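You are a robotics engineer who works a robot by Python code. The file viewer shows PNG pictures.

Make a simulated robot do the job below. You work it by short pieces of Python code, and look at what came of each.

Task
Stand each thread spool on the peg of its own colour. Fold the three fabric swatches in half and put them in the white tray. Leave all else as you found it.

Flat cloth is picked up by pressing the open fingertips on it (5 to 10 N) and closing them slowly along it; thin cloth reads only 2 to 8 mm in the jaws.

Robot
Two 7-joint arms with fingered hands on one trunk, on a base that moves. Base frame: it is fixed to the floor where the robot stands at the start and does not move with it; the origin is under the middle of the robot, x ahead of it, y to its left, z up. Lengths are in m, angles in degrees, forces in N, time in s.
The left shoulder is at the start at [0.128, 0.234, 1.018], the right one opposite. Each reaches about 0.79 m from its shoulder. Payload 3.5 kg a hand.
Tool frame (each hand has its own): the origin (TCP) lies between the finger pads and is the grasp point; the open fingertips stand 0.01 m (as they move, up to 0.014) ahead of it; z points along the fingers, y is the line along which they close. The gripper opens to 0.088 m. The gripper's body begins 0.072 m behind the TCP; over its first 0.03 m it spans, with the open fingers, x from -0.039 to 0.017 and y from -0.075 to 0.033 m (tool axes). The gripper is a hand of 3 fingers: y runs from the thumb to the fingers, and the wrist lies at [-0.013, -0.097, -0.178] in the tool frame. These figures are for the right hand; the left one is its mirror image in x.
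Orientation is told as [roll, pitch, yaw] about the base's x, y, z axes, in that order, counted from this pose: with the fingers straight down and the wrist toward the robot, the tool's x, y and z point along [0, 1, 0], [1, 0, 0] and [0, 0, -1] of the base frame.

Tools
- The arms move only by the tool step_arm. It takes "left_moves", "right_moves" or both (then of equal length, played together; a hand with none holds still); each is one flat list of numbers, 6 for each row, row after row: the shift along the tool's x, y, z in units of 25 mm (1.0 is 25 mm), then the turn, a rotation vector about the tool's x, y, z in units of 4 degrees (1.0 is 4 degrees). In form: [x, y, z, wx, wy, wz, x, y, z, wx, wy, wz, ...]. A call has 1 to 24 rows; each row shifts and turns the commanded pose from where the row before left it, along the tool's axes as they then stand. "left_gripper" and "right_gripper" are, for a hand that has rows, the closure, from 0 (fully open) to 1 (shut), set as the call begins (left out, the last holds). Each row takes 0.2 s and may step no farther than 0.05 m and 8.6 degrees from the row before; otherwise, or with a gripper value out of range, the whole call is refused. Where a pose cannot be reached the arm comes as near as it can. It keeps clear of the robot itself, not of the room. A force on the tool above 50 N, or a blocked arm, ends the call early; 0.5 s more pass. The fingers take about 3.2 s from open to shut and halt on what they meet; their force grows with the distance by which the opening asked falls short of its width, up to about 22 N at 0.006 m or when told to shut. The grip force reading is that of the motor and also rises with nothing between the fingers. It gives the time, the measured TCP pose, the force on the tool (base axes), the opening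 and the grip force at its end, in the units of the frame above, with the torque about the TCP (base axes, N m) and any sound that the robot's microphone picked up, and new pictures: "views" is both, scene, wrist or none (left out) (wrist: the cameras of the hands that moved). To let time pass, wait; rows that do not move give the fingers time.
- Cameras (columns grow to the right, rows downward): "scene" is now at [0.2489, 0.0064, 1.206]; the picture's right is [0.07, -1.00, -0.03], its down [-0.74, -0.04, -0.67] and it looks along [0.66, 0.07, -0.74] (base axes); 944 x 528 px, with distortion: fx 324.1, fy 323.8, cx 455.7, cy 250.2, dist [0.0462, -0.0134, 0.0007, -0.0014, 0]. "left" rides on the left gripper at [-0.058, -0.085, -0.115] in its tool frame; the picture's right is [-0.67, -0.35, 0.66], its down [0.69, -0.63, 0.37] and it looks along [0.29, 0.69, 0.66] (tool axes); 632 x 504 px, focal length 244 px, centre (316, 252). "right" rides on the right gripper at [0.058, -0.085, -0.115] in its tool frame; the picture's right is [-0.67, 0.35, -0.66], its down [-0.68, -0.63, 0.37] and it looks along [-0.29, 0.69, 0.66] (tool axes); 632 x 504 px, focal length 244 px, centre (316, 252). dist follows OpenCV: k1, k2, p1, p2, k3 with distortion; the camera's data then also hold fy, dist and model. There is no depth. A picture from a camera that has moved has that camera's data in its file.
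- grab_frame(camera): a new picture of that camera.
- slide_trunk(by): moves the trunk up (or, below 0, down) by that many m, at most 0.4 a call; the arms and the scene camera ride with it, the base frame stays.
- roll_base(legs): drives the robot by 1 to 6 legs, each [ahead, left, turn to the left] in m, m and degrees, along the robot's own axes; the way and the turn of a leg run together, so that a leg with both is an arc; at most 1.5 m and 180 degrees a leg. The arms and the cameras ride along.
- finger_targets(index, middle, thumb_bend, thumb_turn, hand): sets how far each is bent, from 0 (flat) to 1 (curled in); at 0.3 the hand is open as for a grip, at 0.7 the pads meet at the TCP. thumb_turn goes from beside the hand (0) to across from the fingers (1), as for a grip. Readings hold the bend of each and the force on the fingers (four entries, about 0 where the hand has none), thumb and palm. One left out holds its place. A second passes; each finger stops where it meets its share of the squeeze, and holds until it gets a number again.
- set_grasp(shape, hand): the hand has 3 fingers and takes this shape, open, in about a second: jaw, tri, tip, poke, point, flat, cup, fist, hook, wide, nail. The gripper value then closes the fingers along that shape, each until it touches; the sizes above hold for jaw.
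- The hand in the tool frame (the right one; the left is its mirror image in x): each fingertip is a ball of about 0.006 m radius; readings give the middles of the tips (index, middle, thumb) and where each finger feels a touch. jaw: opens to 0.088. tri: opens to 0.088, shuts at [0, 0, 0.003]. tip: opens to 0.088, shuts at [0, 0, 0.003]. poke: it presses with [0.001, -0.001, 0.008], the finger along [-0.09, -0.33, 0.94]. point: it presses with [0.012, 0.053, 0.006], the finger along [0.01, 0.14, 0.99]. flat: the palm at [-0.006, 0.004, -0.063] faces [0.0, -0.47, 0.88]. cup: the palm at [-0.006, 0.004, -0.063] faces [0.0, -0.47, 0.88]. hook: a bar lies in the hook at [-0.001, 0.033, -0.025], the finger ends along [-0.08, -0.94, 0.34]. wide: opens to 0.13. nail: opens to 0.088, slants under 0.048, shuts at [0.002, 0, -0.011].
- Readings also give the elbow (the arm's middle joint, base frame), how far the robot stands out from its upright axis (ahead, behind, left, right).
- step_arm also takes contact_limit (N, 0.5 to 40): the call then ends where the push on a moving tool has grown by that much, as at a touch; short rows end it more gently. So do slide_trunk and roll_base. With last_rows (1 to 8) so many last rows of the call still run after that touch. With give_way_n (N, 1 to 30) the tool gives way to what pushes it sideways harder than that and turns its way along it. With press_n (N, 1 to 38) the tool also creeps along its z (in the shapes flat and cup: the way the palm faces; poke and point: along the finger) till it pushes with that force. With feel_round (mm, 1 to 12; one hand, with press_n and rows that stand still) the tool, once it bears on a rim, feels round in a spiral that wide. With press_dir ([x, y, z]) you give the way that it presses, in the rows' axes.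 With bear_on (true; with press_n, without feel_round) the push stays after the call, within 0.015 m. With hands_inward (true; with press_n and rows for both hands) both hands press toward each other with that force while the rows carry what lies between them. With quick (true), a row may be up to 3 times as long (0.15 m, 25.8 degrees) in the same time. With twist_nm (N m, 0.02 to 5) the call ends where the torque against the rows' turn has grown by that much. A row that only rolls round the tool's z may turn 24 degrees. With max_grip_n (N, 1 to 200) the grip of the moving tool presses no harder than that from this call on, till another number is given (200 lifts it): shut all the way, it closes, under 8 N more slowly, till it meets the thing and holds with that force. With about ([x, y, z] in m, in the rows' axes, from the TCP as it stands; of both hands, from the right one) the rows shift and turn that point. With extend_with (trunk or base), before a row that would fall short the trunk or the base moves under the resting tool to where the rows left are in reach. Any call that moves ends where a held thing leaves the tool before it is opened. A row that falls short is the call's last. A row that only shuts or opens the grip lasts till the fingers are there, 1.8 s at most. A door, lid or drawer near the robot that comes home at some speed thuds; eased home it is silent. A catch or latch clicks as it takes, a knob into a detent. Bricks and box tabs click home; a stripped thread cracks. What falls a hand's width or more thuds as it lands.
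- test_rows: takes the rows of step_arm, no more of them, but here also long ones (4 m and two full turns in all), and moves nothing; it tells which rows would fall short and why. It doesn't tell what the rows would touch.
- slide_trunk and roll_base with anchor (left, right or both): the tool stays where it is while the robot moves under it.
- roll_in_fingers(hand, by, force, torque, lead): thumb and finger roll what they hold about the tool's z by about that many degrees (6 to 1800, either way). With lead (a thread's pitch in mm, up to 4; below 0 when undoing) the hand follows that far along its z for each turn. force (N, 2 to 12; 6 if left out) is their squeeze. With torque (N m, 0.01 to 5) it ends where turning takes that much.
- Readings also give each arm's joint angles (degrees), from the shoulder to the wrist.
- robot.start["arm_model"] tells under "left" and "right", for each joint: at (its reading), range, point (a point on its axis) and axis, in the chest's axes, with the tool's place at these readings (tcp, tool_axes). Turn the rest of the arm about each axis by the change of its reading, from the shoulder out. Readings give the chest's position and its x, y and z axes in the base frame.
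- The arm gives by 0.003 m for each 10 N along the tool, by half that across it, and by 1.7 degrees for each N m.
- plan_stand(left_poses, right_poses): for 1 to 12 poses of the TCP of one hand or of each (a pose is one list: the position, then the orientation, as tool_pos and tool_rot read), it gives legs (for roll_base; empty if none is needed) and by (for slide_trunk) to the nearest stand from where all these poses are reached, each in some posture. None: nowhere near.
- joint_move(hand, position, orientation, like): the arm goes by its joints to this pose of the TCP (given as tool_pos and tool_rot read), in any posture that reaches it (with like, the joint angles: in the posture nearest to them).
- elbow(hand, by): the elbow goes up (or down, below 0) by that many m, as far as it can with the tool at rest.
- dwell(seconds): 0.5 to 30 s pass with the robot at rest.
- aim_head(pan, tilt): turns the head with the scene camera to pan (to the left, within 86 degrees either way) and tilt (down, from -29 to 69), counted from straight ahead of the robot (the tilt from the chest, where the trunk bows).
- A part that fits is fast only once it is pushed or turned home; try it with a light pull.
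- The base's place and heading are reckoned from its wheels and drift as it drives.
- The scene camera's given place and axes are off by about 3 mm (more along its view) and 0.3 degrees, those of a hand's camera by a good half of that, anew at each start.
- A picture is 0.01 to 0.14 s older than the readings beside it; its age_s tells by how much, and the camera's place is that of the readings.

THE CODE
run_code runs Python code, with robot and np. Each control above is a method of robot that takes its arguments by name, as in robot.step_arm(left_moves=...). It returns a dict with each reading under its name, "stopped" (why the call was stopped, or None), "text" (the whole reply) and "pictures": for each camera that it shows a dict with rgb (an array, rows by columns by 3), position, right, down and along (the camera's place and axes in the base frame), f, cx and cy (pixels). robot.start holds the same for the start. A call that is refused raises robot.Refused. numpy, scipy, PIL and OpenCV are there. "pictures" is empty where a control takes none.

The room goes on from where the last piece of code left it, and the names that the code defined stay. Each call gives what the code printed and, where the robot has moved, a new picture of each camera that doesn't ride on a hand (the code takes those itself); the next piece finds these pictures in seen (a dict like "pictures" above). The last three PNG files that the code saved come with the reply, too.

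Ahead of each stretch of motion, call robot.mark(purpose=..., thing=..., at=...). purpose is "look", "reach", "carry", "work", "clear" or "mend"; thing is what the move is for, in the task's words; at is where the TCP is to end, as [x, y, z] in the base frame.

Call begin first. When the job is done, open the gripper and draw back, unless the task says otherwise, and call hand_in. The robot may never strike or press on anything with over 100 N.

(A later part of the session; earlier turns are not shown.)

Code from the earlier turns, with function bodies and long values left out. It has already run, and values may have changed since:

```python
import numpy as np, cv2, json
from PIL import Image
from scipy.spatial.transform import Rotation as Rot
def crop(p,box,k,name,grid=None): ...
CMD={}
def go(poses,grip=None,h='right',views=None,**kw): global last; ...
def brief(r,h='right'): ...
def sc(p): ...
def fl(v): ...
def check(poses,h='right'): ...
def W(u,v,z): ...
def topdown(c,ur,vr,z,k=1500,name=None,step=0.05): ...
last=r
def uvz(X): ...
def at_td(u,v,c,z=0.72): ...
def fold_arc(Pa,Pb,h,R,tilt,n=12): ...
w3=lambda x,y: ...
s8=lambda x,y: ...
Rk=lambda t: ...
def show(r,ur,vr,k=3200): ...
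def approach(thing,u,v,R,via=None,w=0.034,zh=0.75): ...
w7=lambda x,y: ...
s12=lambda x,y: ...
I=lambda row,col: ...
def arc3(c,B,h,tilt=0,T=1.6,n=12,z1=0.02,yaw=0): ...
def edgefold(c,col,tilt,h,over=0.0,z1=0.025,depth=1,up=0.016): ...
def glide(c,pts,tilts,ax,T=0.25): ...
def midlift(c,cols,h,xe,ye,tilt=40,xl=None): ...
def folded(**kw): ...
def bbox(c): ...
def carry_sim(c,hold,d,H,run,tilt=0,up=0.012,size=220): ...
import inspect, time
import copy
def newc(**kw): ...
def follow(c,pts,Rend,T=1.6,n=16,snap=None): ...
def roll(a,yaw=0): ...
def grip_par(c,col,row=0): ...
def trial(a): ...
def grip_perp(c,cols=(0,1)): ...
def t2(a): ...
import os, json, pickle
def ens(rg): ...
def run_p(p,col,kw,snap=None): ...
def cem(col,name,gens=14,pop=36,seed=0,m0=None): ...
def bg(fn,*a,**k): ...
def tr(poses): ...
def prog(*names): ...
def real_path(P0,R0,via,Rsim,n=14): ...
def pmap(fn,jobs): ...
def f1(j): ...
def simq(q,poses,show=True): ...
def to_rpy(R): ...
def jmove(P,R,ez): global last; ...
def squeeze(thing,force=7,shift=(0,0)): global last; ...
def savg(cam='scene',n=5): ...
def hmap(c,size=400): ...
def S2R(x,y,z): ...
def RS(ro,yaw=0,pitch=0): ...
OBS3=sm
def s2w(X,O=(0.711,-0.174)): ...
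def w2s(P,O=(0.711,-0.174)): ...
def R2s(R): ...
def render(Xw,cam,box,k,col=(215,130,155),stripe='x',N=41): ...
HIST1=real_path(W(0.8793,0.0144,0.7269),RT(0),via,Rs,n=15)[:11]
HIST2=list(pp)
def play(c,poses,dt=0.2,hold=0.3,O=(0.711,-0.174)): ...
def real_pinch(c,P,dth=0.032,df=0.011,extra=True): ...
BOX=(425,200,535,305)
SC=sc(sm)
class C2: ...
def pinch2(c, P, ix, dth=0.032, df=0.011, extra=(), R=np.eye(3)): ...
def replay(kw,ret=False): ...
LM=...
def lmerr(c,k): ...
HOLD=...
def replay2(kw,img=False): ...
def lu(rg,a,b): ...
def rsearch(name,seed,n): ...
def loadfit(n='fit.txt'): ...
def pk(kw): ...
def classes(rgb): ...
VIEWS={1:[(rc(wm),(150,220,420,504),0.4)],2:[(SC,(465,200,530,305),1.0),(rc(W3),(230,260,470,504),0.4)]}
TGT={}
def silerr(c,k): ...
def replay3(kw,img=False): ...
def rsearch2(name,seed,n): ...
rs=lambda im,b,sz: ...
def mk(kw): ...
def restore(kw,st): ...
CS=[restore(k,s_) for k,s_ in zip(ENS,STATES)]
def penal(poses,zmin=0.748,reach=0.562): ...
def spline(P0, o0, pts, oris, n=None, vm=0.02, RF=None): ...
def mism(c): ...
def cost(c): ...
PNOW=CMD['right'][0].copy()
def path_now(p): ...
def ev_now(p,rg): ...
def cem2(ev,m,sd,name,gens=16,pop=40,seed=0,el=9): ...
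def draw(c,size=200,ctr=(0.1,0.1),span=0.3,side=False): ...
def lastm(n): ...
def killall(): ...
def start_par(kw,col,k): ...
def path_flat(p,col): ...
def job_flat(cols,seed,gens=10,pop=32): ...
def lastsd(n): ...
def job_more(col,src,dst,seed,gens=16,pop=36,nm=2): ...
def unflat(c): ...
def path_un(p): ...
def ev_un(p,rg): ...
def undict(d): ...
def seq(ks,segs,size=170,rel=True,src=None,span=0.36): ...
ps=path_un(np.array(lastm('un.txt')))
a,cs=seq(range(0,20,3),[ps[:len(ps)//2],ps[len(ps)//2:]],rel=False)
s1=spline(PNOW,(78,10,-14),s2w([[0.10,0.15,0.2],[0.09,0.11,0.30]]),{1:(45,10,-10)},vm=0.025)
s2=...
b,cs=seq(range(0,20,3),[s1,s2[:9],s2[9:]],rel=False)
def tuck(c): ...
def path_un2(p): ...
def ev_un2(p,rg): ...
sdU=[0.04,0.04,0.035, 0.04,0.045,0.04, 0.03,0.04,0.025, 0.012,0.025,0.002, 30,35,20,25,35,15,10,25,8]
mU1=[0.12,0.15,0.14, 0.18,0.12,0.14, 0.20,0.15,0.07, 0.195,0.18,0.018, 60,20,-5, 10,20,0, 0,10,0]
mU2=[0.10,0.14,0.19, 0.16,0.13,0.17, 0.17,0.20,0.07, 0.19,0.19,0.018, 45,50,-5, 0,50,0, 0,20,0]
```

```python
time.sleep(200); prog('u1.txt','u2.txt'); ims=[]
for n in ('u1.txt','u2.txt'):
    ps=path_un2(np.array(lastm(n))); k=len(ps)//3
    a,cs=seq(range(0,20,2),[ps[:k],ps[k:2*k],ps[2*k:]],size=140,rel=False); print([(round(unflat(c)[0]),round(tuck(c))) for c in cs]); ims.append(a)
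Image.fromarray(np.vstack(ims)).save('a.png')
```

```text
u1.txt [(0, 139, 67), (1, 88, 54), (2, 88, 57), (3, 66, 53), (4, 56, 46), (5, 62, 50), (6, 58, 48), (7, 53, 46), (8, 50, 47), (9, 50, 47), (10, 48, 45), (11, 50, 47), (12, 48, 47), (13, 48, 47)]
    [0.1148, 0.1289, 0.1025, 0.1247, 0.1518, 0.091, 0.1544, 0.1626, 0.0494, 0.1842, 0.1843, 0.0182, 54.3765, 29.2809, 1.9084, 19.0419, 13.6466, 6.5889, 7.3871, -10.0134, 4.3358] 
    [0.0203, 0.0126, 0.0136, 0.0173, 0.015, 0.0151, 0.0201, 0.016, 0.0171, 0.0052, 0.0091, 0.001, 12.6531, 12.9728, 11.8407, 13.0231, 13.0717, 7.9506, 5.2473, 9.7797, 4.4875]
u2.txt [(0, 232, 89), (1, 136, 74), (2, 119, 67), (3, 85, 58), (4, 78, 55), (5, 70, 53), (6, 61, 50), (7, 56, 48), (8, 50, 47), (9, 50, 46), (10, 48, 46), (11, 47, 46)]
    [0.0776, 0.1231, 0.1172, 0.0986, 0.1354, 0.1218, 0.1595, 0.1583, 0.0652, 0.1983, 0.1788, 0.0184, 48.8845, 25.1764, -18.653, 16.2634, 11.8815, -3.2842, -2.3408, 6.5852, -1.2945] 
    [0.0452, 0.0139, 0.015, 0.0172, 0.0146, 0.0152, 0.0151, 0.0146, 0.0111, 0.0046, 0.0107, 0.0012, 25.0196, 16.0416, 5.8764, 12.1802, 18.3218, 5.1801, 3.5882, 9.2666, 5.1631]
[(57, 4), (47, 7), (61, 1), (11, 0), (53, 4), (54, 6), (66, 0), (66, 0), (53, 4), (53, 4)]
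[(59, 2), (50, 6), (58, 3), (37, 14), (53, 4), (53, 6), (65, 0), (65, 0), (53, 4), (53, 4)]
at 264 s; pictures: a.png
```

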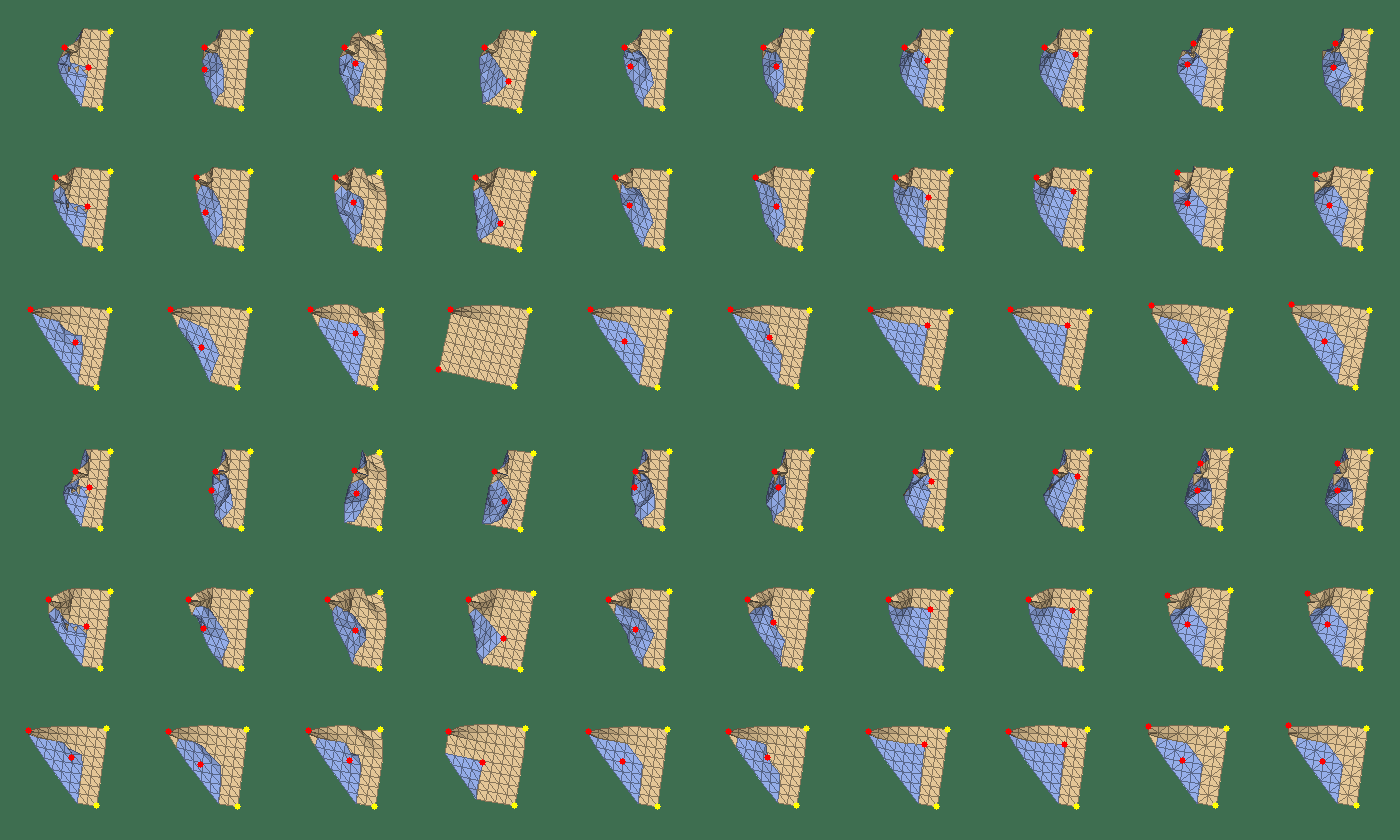

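```python
killall(); print(uvz(CMD['right'][0]), last['right_tool_pos'])
pU=[0.115,0.135,0.103, 0.132,0.150,0.09, 0.16,0.163,0.052, 0.188,0.180,0.018, 52,25,0, 18,12,4, 3,0,0]
psU=path_un2(np.array(pU)); mg,er,E,Q,t=check(psU); print(len(psU),mg,er,t,uvz(E[E[:,2].argmin()]),penal(psU))
Rr=Rot.from_matrix(np.array([CMD['right'][1]]+[R for _,R in psU])); print(np.degrees((Rr[:-1].inv()*Rr[1:]).magnitude()).round(1))
```

```text
[ 0.883 -0.085  0.818] [0.8864, 0.0258, 0.8166]
7 42.98892374684726 3.6673656815213914e-08 every row is in reach [ 0.4542 -0.2957  0.845 ] 0
[12.3 16.5 14.9 15.1 12.7  9.9  6.4]
at 264 s; pictures: scene
```

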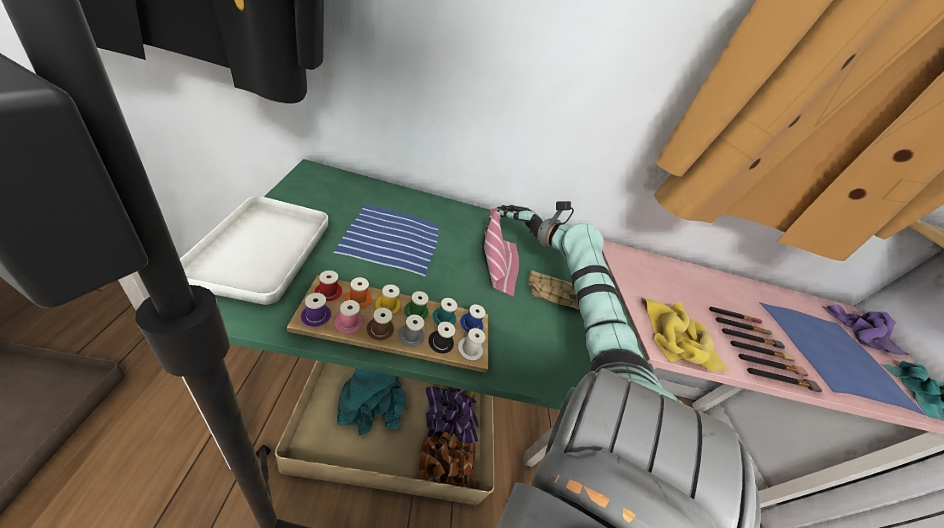

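```python
p=np.array(pU); psU=spline(PNOW,(78,10,-14),s2w(np.reshape(p[:12],(4,3))),{0:p[12:15],2:p[15:18],3:p[18:21]},n=16)
def maxturn(ps): 
    Rr=Rot.from_matrix(np.array([CMD['right'][1]]+[R for _,R in ps])); return np.degrees((Rr[:-1].inv()*Rr[1:]).magnitude()).max()
print(maxturn(psU))
robot.mark(purpose='mend',thing='unroll pink fabric swatch',at=fl(psU[-1][0]))
r=go(psU[:9],views='both'); brief(r); print(uvz(CMD['right'][0]))
sm=savg(); OBS4=(sm,r['pictures']['right']); crop(sm,(420,195,540,305),9,'b.png',25); crop(r['pictures']['right'],(100,200,470,504),3.3,'a.png',25)
```

```text
7.409903510022251
t 266.3 stop None pos [0.8671, 0.0813, 0.7896] [27.3, -3.7, -10.3] err [ 0.5  0.2 -1.2] F [-1.2, 0.4, 0.2] w 0.0055 gf 22.0 [0.1, 0.0, 0.1, 0.0, 0.0, 0.1] 
   q [-3.1, 64.7, 34.5, 91.3, 59.3, -71.2, 94.6] elb [0.546, -0.199, 0.895] tips [[0.0056, 0.0138, 0.0017], [-0.0106, 0.0124, 0.0027], [-0.0001, 0.008, -0.0009]]
[ 0.8699 -0.0275  0.7908]
at 266 s; pictures: scene, b.png, a.png
```

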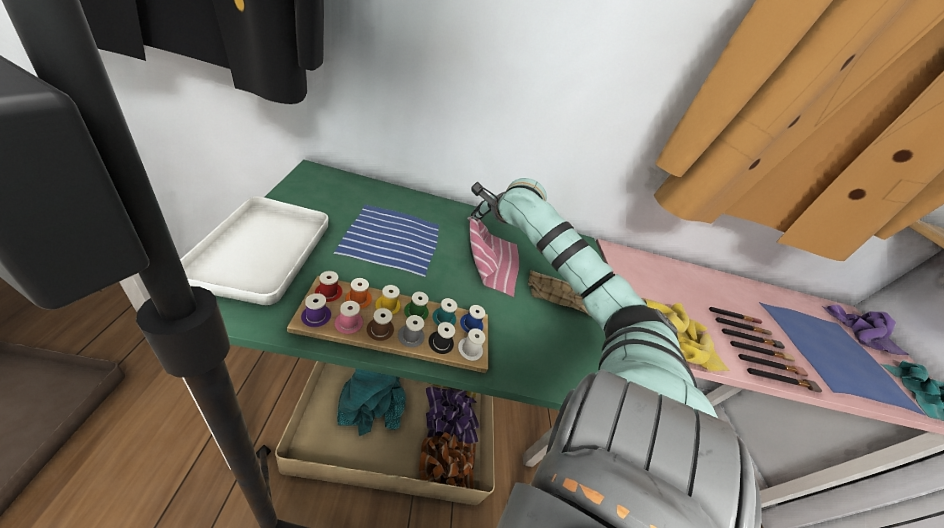

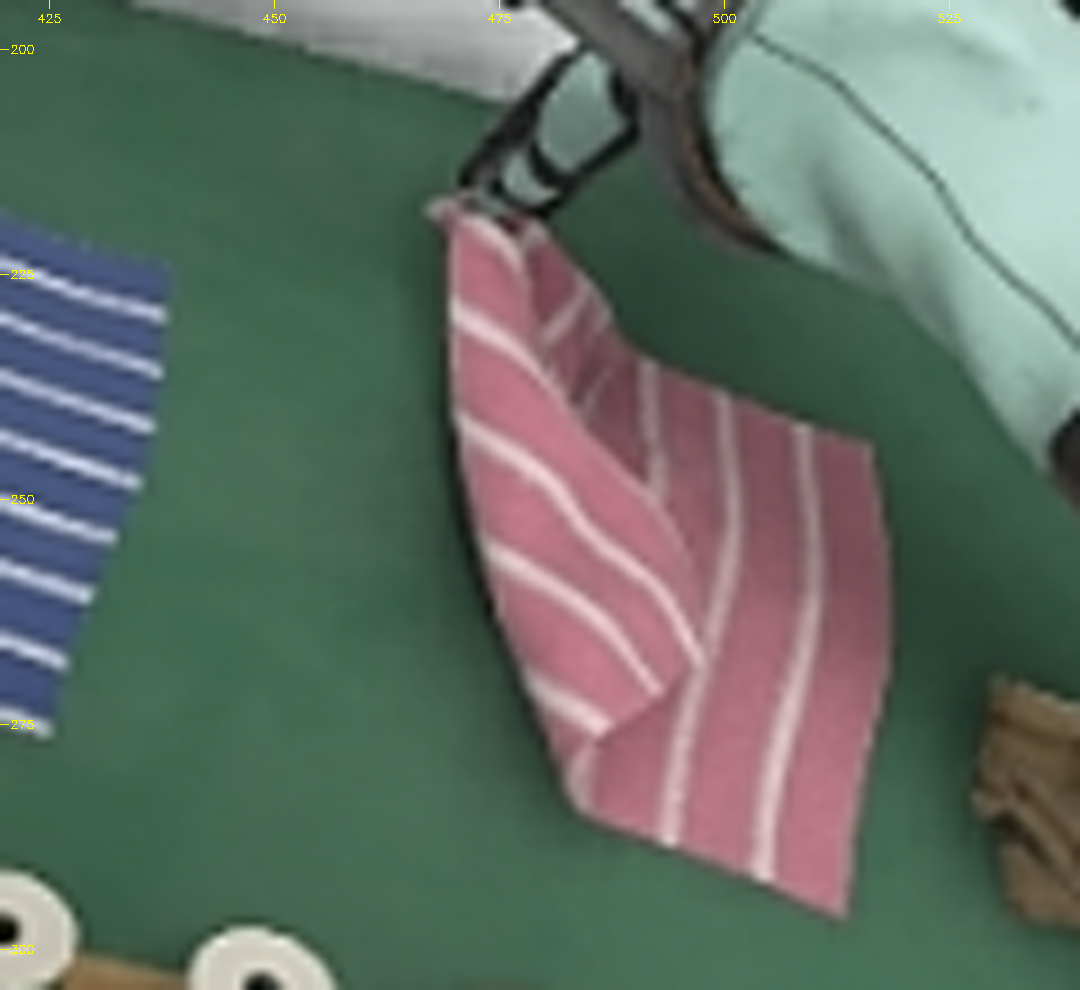

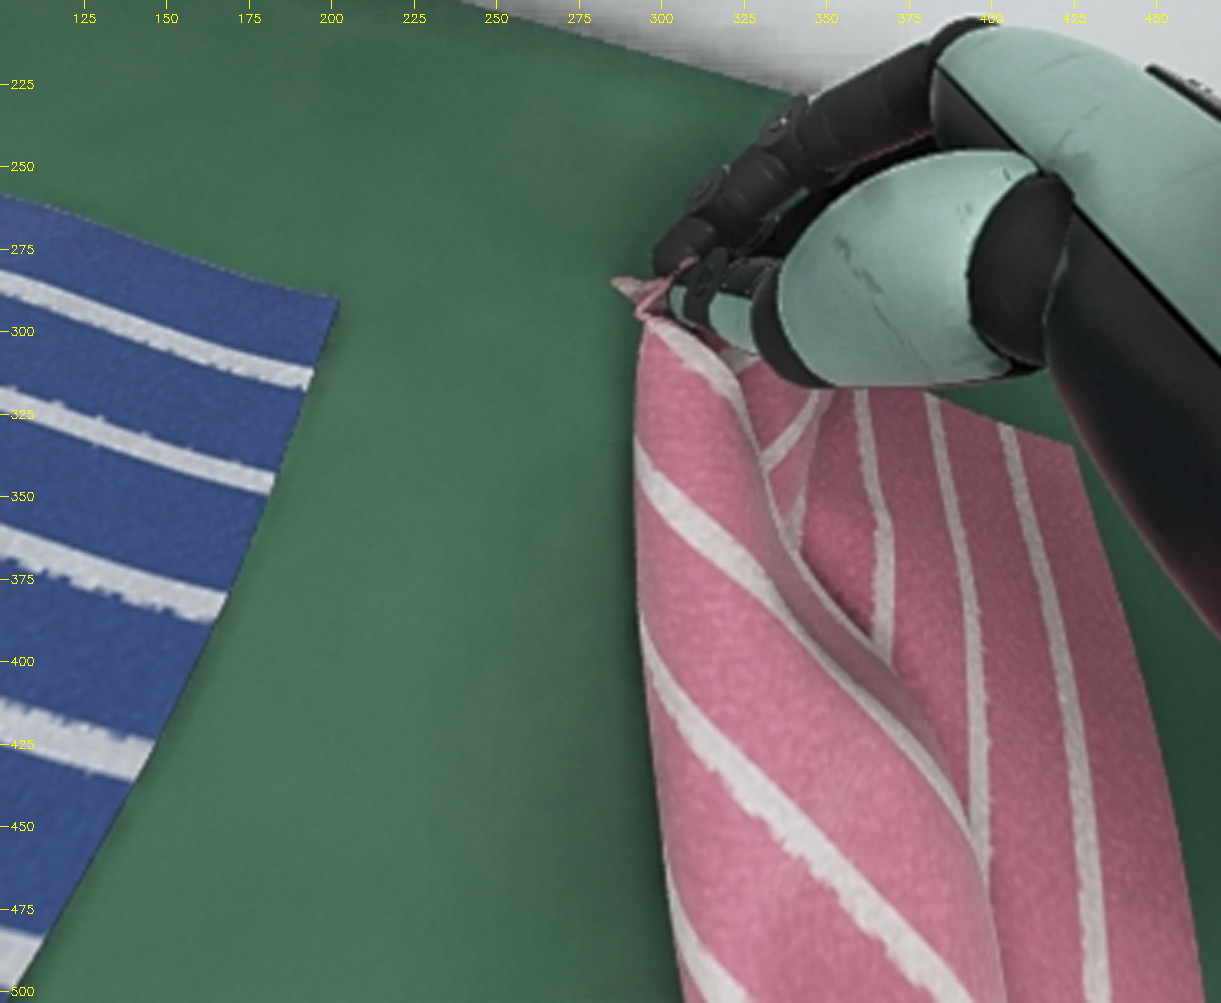

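```python
r=go(psU[9:],views='both'); brief(r); print(uvz(CMD['right'][0]))
sm=savg(); OBS5=(sm,r['pictures']['right']); crop(sm,(420,195,540,305),9,'b.png',25); crop(r['pictures']['right'],(100,200,470,504),3.3,'a.png',25)
topdown(sc(sm),(0.68,0.95),(-0.22,0.10),0.720,3200,'c.png',step=0.025)
```

```text
t 268.3 stop None pos [0.8822, 0.1246, 0.7368] [2.9, -0.1, 7.2] err [-0.1 -0.3 -0.7] F [0.0, 0.2, -1.2] w 0.0055 gf 21.9 [0.0, 0.0, 0.0, 0.0, 0.1, 0.0] 
   q [20.1, 72.0, 8.3, 71.7, 65.1, -76.4, 71.5] elb [0.585, -0.118, 0.914] tips [[0.0056, 0.0138, 0.0017], [-0.0106, 0.0124, 0.0027], [-0.0011, 0.0077, -0.0011]]
[0.891  0.014  0.7375]
at 268 s; pictures: scene, b.png, a.png, c.png
```

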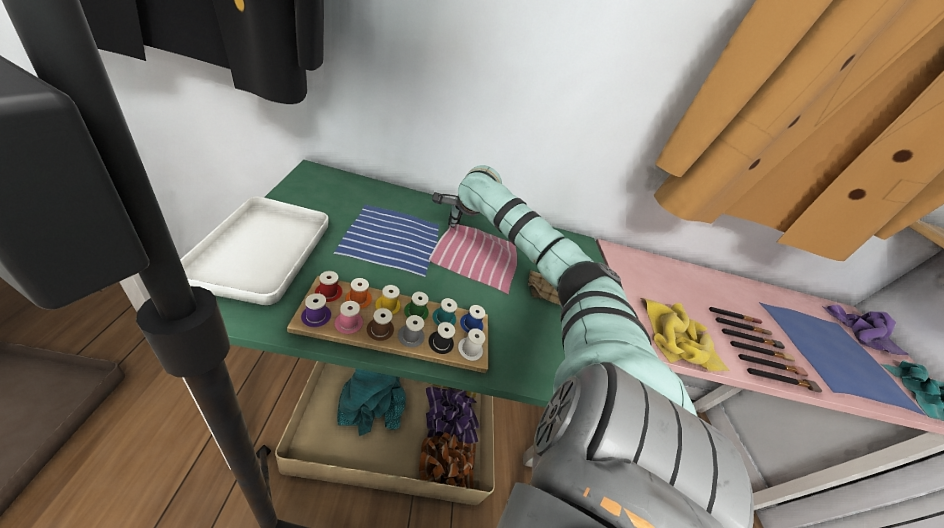

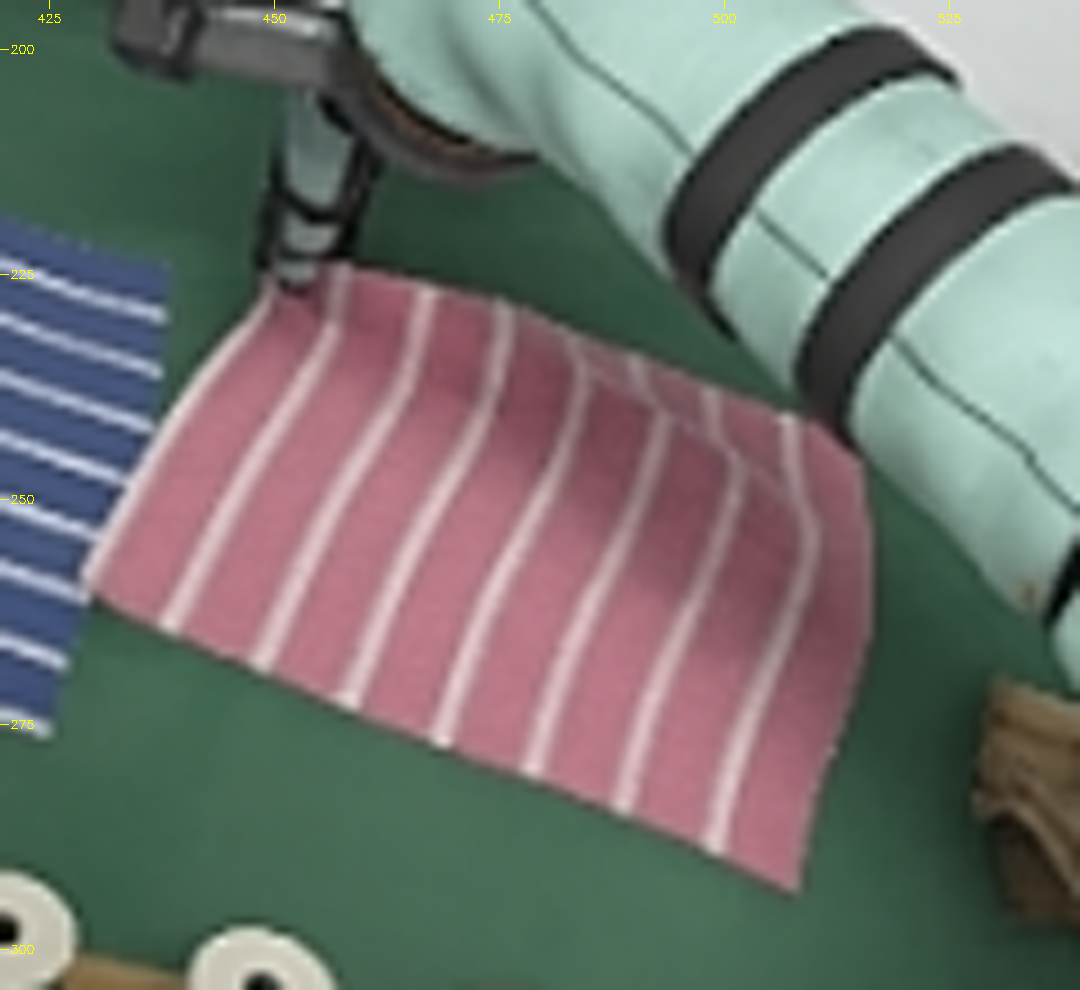

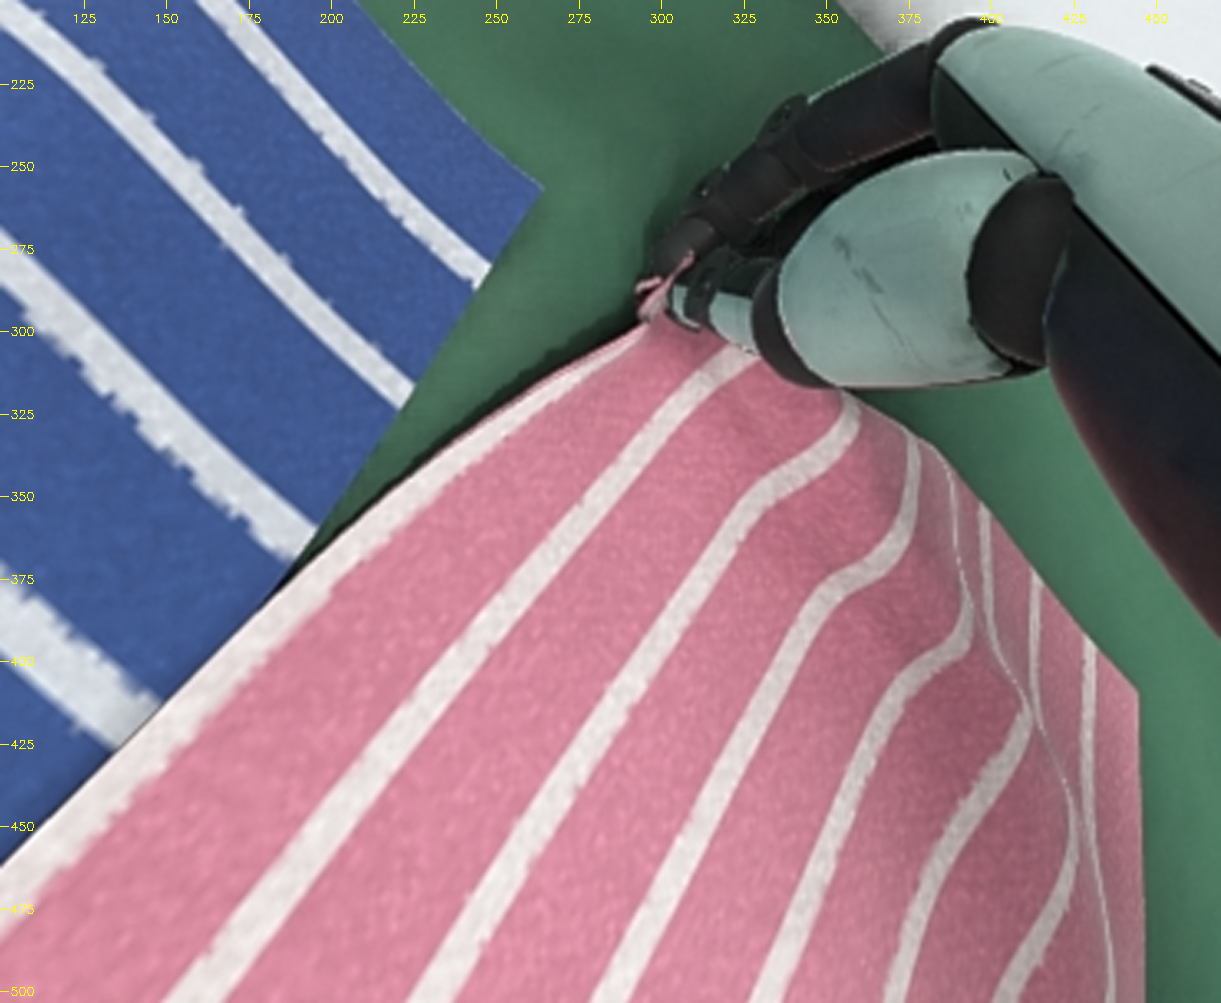

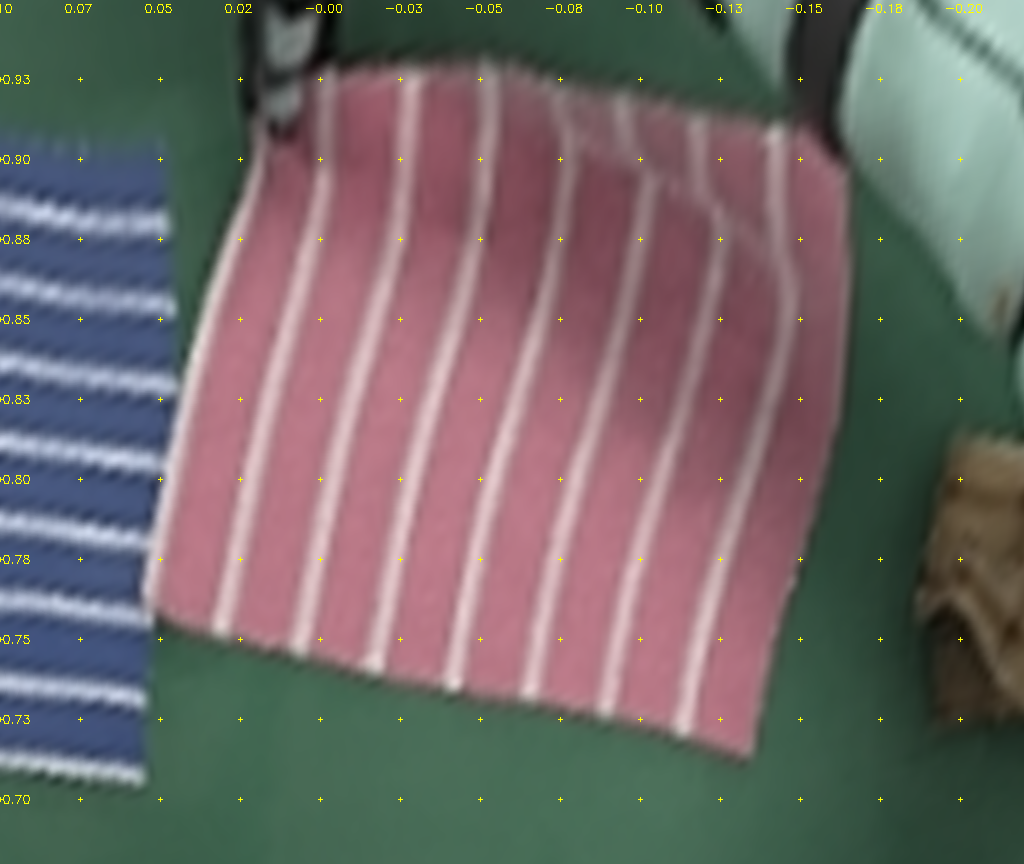

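```python
HIST3=list(psU[:9]); HIST4=list(psU[9:])
LM+= [{(8,8):(513.4,296.2),(5,8):(484.3,284.3),(4,8):(486.7,275.6),(3,8):(492.8,271.4),(2,8):(497.3,267.8),(8,0):(516.2,243.9),(5,0):(491.5,234.5)},
      {(0,8):(429,259.5),(4,8):(468.4,277.3),(8,8):(508.1,293.4),(7,0):(507.4,240.5)}]
VIEWS[3]=[(sc(OBS4[0]),(455,205,530,305),1.0)]
for k in (3,):
    for n_,(cam,b,kk) in enumerate(VIEWS[k]):
        sil,known=classes(cam['rgb']); sz=(int((b[2]-b[0])*kk),int((b[3]-b[1])*kk)); f=lambda m:cv2.resize(m[b[1]:b[3],b[0]:b[2]].astype(np.float32),sz,interpolation=cv2.INTER_AREA)
        TGT[k,n_]=(f(sil),f(known)>0.6)
XK=('hold','dth','dz')
def mk(kw): return C2(**{k:v for k,v in kw.items() if k not in XK})
def replay4(kw,img=False,cut=True):
    c=mk(kw); dth=kw.get('dth',0.032)
    pinch2(c,w2s(W(0.8793,0.0144,0.7299)),HOLD[0],dth=dth,df=0.043-dth); c.P=c.P+[0,0,kw['dz']]; c.keep(HOLD[kw['hold']]); e=[lmerr(c,0)]; o=[]; se=[]
    for k,H in ((1,HIST1),(2,HIST2),(3,HIST3),(4,HIST4)):
        play(c,H,hold=0.4); e.append(lmerr(c,k)*(0.5 if k==4 else 1)); se+=silerr(c,k)
        if img: o.append(render(s2w(c.x),SC,BOX,2.2))
        elif cut and e[-1]>12 and k<4: return e+[20.]*(4-k)+[3.]*4
    e=e+[12*x for x in se]
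    return (e,np.vstack(o),c) if img else e
RNG=dict(bl=(0.012,0.042),ks=(3e4,3e5),kd=(0.05,1),mu=(0.5,2),muc=(0.1,1.3),damp=(1,10))
def rsearch3(name,seed,n):
    rg=np.random.default_rng(seed)
    for i in range(n):
        L=loadfit(name) if os.path.exists(name) else []
        if len(L)>200 and rg.random()<0.75:
            kw=dict(L[int(rg.integers(20))][1]); kw['seed']=int(rg.integers(99))
            for k,(lo,hi) in RNG.items(): kw[k]=float(np.clip(kw[k]*np.exp(rg.normal(0,0.15)),lo,hi))
            kw['dz']=float(np.clip(kw['dz']+rg.normal(0,0.002),0,0.014))
            if rg.random()<0.15: kw['hold']=int(rg.integers(7))
        else:
            kw={k:lu(rg,*v) for k,v in RNG.items()}; kw.update(diag=str(rg.choice(list('TFFFFFAB'))),hold=int(rg.choice([0,0,1,2,3,4,5,6,6])),seed=int(rg.integers(99)),dz=float(rg.uniform(0,0.01)))
            if rg.random()<0.6: kw['kd']=1.0
        try: e=replay4(kw)
        except Exception: continue
        with open(name,'a') as f: f.write(json.dumps([e,kw])+'\n')
pids=[bg(rsearch3,'fit3.txt',s_,600) for s_ in (5,6)]
time.sleep(280); L=loadfit('fit3.txt'); print(len(L))
for e,kw in L[:8]: print(np.round(e,1),pk(kw))
```

```text
252
[ 1.9  6.   2.5  4.8 11.7  1.2  1.1  1.   1.4] {'bl': 0.0195, 'ks': 300000.0, 'kd': 0.925, 'mu': 1.43, 'muc': 0.422, 'damp': 8.45, 'diag': 'F', 'hold': 0, 'seed': 48, 'dz': 0.00302}
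[ 1.9  6.9  5.4  3.7 10.2  1.2  1.   1.1  1.1] {'bl': 0.0175, 'ks': 251000.0, 'kd': 1.0, 'mu': 1.42, 'muc': 0.244, 'damp': 2.84, 'diag': 'F', 'hold': 1, 'seed': 96, 'dz': 0.00567}
[ 1.8  5.8  3.   7.1 11.7  1.3  1.2  0.4  1.2] {'bl': 0.0174, 'ks': 258000.0, 'kd': 1.0, 'mu': 1.8, 'muc': 0.356, 'damp': 6.15, 'diag': 'F', 'hold': 0, 'seed': 80, 'dz': 0.003}
[2.5 4.5 2.8 8.5 9.8 1.4 1.2 0.6 2.3] {'bl': 0.0245, 'ks': 112000.0, 'kd': 1.0, 'mu': 1.38, 'muc': 1.27, 'damp': 3.94, 'diag': 'F', 'hold': 0, 'seed': 71, 'dz': 0.00667}
[ 2.1  5.3  3.9  7.3 10.3  0.6  1.3  1.1  2.1] {'bl': 0.0166, 'ks': 240000.0, 'kd': 1.0, 'mu': 0.804, 'muc': 0.351, 'damp': 1.16, 'diag': 'B', 'hold': 6, 'seed': 75, 'dz': 0.00643}
[ 1.9  9.   5.6  3.  10.2  1.1  1.   1.   1.2] {'bl': 0.017, 'ks': 285000.0, 'kd': 0.976, 'mu': 1.71, 'muc': 0.248, 'damp': 2.94, 'diag': 'F', 'hold': 1, 'seed': 28, 'dz': 0.0046}
[2.7 7.4 6.4 5.3 3.4 0.6 3.6 2.9 1.9] {'bl': 0.0246, 'ks': 120000.0, 'kd': 0.819, 'mu': 1.16, 'muc': 0.532, 'damp': 2.75, 'diag': 'A', 'hold': 4, 'seed': 71, 'dz': 0.00335}
[ 2.1  6.   4.2  7.1 10.2  0.5  1.3  1.1  1.9] {'bl': 0.017, 'ks': 213000.0, 'kd': 1.0, 'mu': 0.736, 'muc': 0.364, 'damp': 1.0, 'diag': 'B', 'hold': 6, 'seed': 7, 'dz': 0.00581}
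at 268 s; pictures: none, as the robot has not moved
```

```python
time.sleep(290); L=loadfit('fit3.txt'); print(len(L))
for e,kw in L[:8]: print(np.round(e,1),pk(kw))
```

```text
441
[1.8 4.2 4.5 2.1 8.4 1.7 0.8 0.7 0.8] {'bl': 0.0203, 'ks': 123000.0, 'kd': 0.776, 'mu': 0.694, 'muc': 0.486, 'damp': 2.69, 'diag': 'A', 'hold': 6, 'seed': 45, 'dz': 0.00303}
[ 1.9  5.5  4.4  3.4 10.3  1.1  0.9  1.1  1.1] {'bl': 0.0195, 'ks': 300000.0, 'kd': 1.0, 'mu': 2.0, 'muc': 0.28, 'damp': 2.63, 'diag': 'F', 'hold': 1, 'seed': 15, 'dz': 0.00508}
[ 1.7  4.9  5.7  2.6 10.3  2.2  1.   0.8  0.9] {'bl': 0.0179, 'ks': 130000.0, 'kd': 1.0, 'mu': 0.815, 'muc': 0.646, 'damp': 2.7, 'diag': 'A', 'hold': 6, 'seed': 97, 'dz': 0.00612}
[1.9 4.6 7.1 4.  8.6 1.8 1.6 0.2 0.9] {'bl': 0.0194, 'ks': 82000.0, 'kd': 1.0, 'mu': 0.5, 'muc': 0.432, 'damp': 4.94, 'diag': 'F', 'hold': 6, 'seed': 59, 'dz': 0.000882}
[2.5 4.5 2.9 7.4 7.7 1.4 1.2 0.7 2.2] {'bl': 0.0244, 'ks': 123000.0, 'kd': 0.841, 'mu': 1.39, 'muc': 1.3, 'damp': 4.25, 'diag': 'F', 'hold': 0, 'seed': 94, 'dz': 0.00758}
[ 1.9  6.1  5.3  2.8 10.2  1.1  1.1  1.   1.2] {'bl': 0.0197, 'ks': 300000.0, 'kd': 0.718, 'mu': 1.72, 'muc': 0.325, 'damp': 2.98, 'diag': 'F', 'hold': 1, 'seed': 36, 'dz': 0.00202}
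[1.7 4.2 7.3 3.7 8.9 2.  2.  0.2 0.9] {'bl': 0.0207, 'ks': 96300.0, 'kd': 0.687, 'mu': 0.52, 'muc': 0.557, 'damp': 5.71, 'diag': 'F', 'hold': 6, 'seed': 47, 'dz': 0.00204}
[ 2.   6.2  2.9  3.3 10.   1.2  2.4  1.2  1.9] {'bl': 0.0197, 'ks': 300000.0, 'kd': 0.739, 'mu': 1.45, 'muc': 0.214, 'damp': 2.8, 'diag': 'F', 'hold': 1, 'seed': 92, 'dz': 0.005}
at 268 s; pictures: none, as the robot has not moved
```

```python
time.sleep(240); L=loadfit('fit3.txt'); print(len(L))
for e,kw in L[:16]: print(np.round(e,1),pk(kw))
for d in 'TFAB': print(d,[round(sum(l[0]),1) for l in L if l[1]['diag']==d][:8])
res=[replay4(kw,True) for e,kw in L[:5]]
realcol=np.vstack([np.zeros((231,242,3),np.uint8)]+[rs(o['rgb'],BOX,(242,231)) for o in (OBS3,OBS4[0],OBS5[0])])
Image.fromarray(np.hstack([r_[1] for r_ in res]+[realcol])).save('a.png')
```

```text
605
[1.8 4.2 4.5 2.1 8.4 1.7 0.8 0.7 0.8] {'bl': 0.0203, 'ks': 123000.0, 'kd': 0.776, 'mu': 0.694, 'muc': 0.486, 'damp': 2.69, 'diag': 'A', 'hold': 6, 'seed': 45, 'dz': 0.00303}
[2.  4.7 4.4 2.1 8.4 1.5 1.1 1.3 1.4] {'bl': 0.0194, 'ks': 154000.0, 'kd': 0.779, 'mu': 1.29, 'muc': 1.3, 'damp': 4.46, 'diag': 'F', 'hold': 0, 'seed': 82, 'dz': 0.00784}
[1.9 4.6 4.5 3.4 8.3 1.8 1.5 0.7 1.7] {'bl': 0.0184, 'ks': 76200.0, 'kd': 0.764, 'mu': 0.59, 'muc': 0.584, 'damp': 6.03, 'diag': 'F', 'hold': 6, 'seed': 37, 'dz': 0.00343}
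[ 1.8  4.1  4.6  4.1 10.4  1.7  0.6  0.6  0.8] {'bl': 0.0177, 'ks': 99800.0, 'kd': 1.0, 'mu': 0.573, 'muc': 0.545, 'damp': 2.74, 'diag': 'A', 'hold': 6, 'seed': 75, 'dz': 0.00443}
[1.9 4.2 4.1 4.6 9.3 1.9 0.9 0.8 1.1] {'bl': 0.0187, 'ks': 94900.0, 'kd': 1.0, 'mu': 0.704, 'muc': 0.883, 'damp': 1.89, 'diag': 'A', 'hold': 6, 'seed': 70, 'dz': 0.00866}
[ 1.8  4.6  2.3  5.4 10.4  1.3  1.   0.6  1.5] {'bl': 0.0244, 'ks': 178000.0, 'kd': 0.952, 'mu': 1.41, 'muc': 1.3, 'damp': 5.95, 'diag': 'F', 'hold': 0, 'seed': 47, 'dz': 0.00558}
[ 1.8  5.3  4.   1.9 10.6  2.4  1.2  1.   1. ] {'bl': 0.0223, 'ks': 112000.0, 'kd': 1.0, 'mu': 0.831, 'muc': 0.778, 'damp': 2.43, 'diag': 'A', 'hold': 6, 'seed': 35, 'dz': 0.00802}
[1.8 4.7 6.9 3.1 8.6 1.8 1.6 0.2 0.6] {'bl': 0.0191, 'ks': 91000.0, 'kd': 0.748, 'mu': 0.5, 'muc': 0.62, 'damp': 4.26, 'diag': 'F', 'hold': 6, 'seed': 14, 'dz': 0.000331}
[ 1.9  5.4  4.6  2.6 10.6  1.2  0.7  1.2  1.4] {'bl': 0.0279, 'ks': 157000.0, 'kd': 0.863, 'mu': 1.32, 'muc': 1.3, 'damp': 4.43, 'diag': 'F', 'hold': 0, 'seed': 93, 'dz': 0.00698}
[ 2.   4.3  5.5  2.6 10.3  2.   1.5  0.6  1. ] {'bl': 0.0164, 'ks': 111000.0, 'kd': 1.0, 'mu': 0.901, 'muc': 0.635, 'damp': 4.0, 'diag': 'A', 'hold': 6, 'seed': 25, 'dz': 0.0039}
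[ 1.9  5.5  4.4  3.4 10.3  1.1  0.9  1.1  1.1] {'bl': 0.0195, 'ks': 300000.0, 'kd': 1.0, 'mu': 2.0, 'muc': 0.28, 'damp': 2.63, 'diag': 'F', 'hold': 1, 'seed': 15, 'dz': 0.00508}
[ 1.7  5.2  5.5  2.6 10.   2.2  1.   0.8  1. ] {'bl': 0.0178, 'ks': 110000.0, 'kd': 1.0, 'mu': 0.749, 'muc': 0.793, 'damp': 2.17, 'diag': 'A', 'hold': 6, 'seed': 81, 'dz': 0.00633}
[ 1.9  6.1  3.1 10.9  1.4  1.7  0.8  1.1  3. ] {'bl': 0.0276, 'ks': 170000.0, 'kd': 0.867, 'mu': 1.25, 'muc': 1.23, 'damp': 4.78, 'diag': 'F', 'hold': 0, 'seed': 44, 'dz': 0.00598}
[ 1.7  4.9  5.7  2.6 10.3  2.2  1.   0.8  0.9] {'bl': 0.0179, 'ks': 130000.0, 'kd': 1.0, 'mu': 0.815, 'muc': 0.646, 'damp': 2.7, 'diag': 'A', 'hold': 6, 'seed': 97, 'dz': 0.00612}
[ 1.8  5.6  5.7  2.  10.2  2.4  0.9  0.7  0.9] {'bl': 0.0197, 'ks': 125000.0, 'kd': 0.704, 'mu': 0.817, 'muc': 0.486, 'damp': 2.18, 'diag': 'A', 'hold': 6, 'seed': 82, 'dz': 0.00496}
[1.8 6.1 5.7 2.6 9.1 2.1 1.2 0.7 0.9] {'bl': 0.0153, 'ks': 133000.0, 'kd': 0.605, 'mu': 0.686, 'muc': 0.376, 'damp': 2.91, 'diag': 'A', 'hold': 6, 'seed': 91, 'dz': 0.00525}
T [47.7, 66.0, 68.8, 70.7, 70.9, 72.5, 73.5, 73.9]
F [26.9, 28.4, 28.9, 29.3, 29.6, 29.8, 29.9, 30.6]
A [24.9, 28.7, 28.8, 29.3, 29.7, 29.9, 30.1, 30.1]
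B [33.5, 33.8, 34.3, 36.2, 36.4, 36.7, 37.2, 37.2]
at 268 s; pictures: a.png
```

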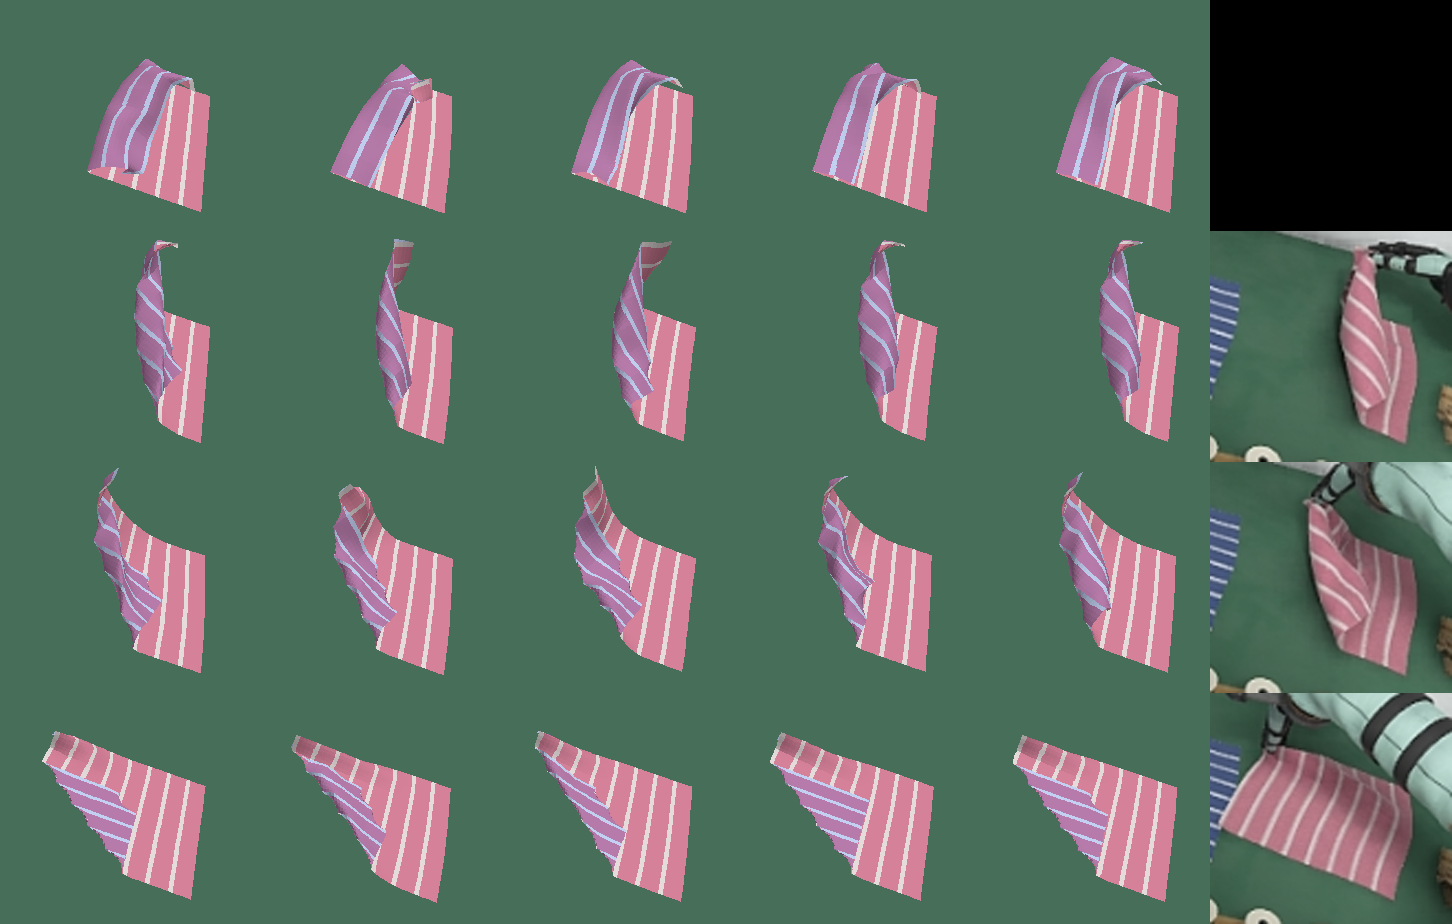

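```python
killall()
def crs(a,b): return a[:,[1,2,0]]*b[:,[2,0,1]]-a[:,[2,0,1]]*b[:,[1,2,0]]
class C3(C2):
    def __init__(s,bl=0.015,bh=0.015,cub=0.0,dgf=1.0,**k):
        C2.__init__(s,bl=bl,**k); E={}; N=len(s.x)
        for ti,t in enumerate(s.T):
            for a in range(3): E.setdefault(tuple(sorted((t[a],t[(a+1)%3]))),[]).append((ti,t[a],t[(a+1)%3],t[(a+2)%3]))
        H=np.array([(o[0][1],o[0][2],o[0][3],o[1][3],o[0][0],o[1][0]) for o in E.values() if len(o)==2]); s.H=H; X=s.rest; m=len(H)
        e=X[H[:,1]]-X[H[:,0]]; le=np.linalg.norm(e,axis=1); s.He=np.zeros((m,N)); s.He[np.arange(m),H[:,1]]=1/le; s.He[np.arange(m),H[:,0]]=-1/le; s.HA=[]
        for j in (2,3):
            d=X[H[:,j]]-X[H[:,0]]; t=(d*e).sum(1)/le**2; hh=np.linalg.norm(d-t[:,None]*e,axis=1); A=np.zeros((N,m)); ar=np.arange(m)
            A[H[:,j],ar]=1/hh; A[H[:,0],ar]=-(1-t)/hh; A[H[:,1],ar]=-t/hh; s.HA.append(A)
        s.HA=np.hstack(s.HA); s.kh=9.81*bh**3/s.h**4*le**2*np.where(le>1.2*s.h,dgf,1); s.cub=cub; s.th0=np.zeros(m); s.ab=0; s.Hn=np.r_[H[:,4],H[:,5]]
    def hinge(s):
        A=s.x[s.T[:,0]]; nr=crs(s.x[s.T[:,1]]-A,s.x[s.T[:,2]]-A); nr/=np.sqrt((nr*nr).sum(1))[:,None]; nn=nr[s.Hn]; m=len(s.H); n1,n2=nn[:m],nn[m:]
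        th=np.arctan2((crs(n2,n1)*(s.He@s.x)).sum(1),(n1*n2).sum(1)); th+=2*np.pi*np.round((s.th0-th)/(2*np.pi)); s.th0=th
        M=s.kh*((1-s.cub)*th+s.cub*th*np.minimum(abs(th),2.5)); s.ab=-s.HA@(nn*np.r_[M,M][:,None])
    def step(s,tg=None,dt=0.001):
        if s.k%2==0: s.hinge(); s.v=s.v+2*dt*s.ab
        C2.step(s,tg,dt)
c=C3(bl=0.0,bh=0.02); c.x[:,2]=2*(c.x[:,0]-0.1)**2; c.hinge(); print(np.round(c.ab[[4,13,22,31,40],2],2), np.round((-C2(bl=0.02).Q@c.x)[[4,13,22,31,40],2],2))
def mk(kw): return (C3 if 'bh' in kw else C2)(**{k:v for k,v in kw.items() if k not in XK})
def undict(d): c=(C3 if 'H' in d else C2).__new__(C3 if 'H' in d else C2); c.__dict__.update(d); return c
t0=time.time()
jobs=[dict(diag='F',bl=0.0,bh=bh,cub=cub,ks=1.5e5,mu=1.2,muc=0.6,hold=0,dz=0.004) for bh,cub in ((0.010,0),(0.014,0),(0.018,0),(0.024,0),(0.012,1))]
res=pmap(lambda kw:replay4(kw,True)[:2],jobs)
for a in res: print(np.round(a[0],1))
Image.fromarray(np.hstack([r_[1] for r_ in res]+[realcol])).save('a.png'); print(time.time()-t0)
```

```text
[-0.46  0.43  0.05  0.05 -0.08] [-0.53  0.52  0.04  0.03 -0.09]
[ 1.8  5.  20.4 20.4 11.2  1.2  4.7  1.9  4.5]
[ 1.8  5.2  4.4  3.7 10.3  1.3  1.   0.5  1. ]
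[ 1.8  5.4  2.3  7.8 10.4  1.2  1.1  0.2  2. ]
[ 1.8 13.5  3.7  5.   1.4  1.4  2.   0.4  0.9]
[ 1.8  5.9  3.   5.6 11.1  1.2  0.9  0.3  1.4]
15.552106142044067
at 268 s; pictures: a.png
```

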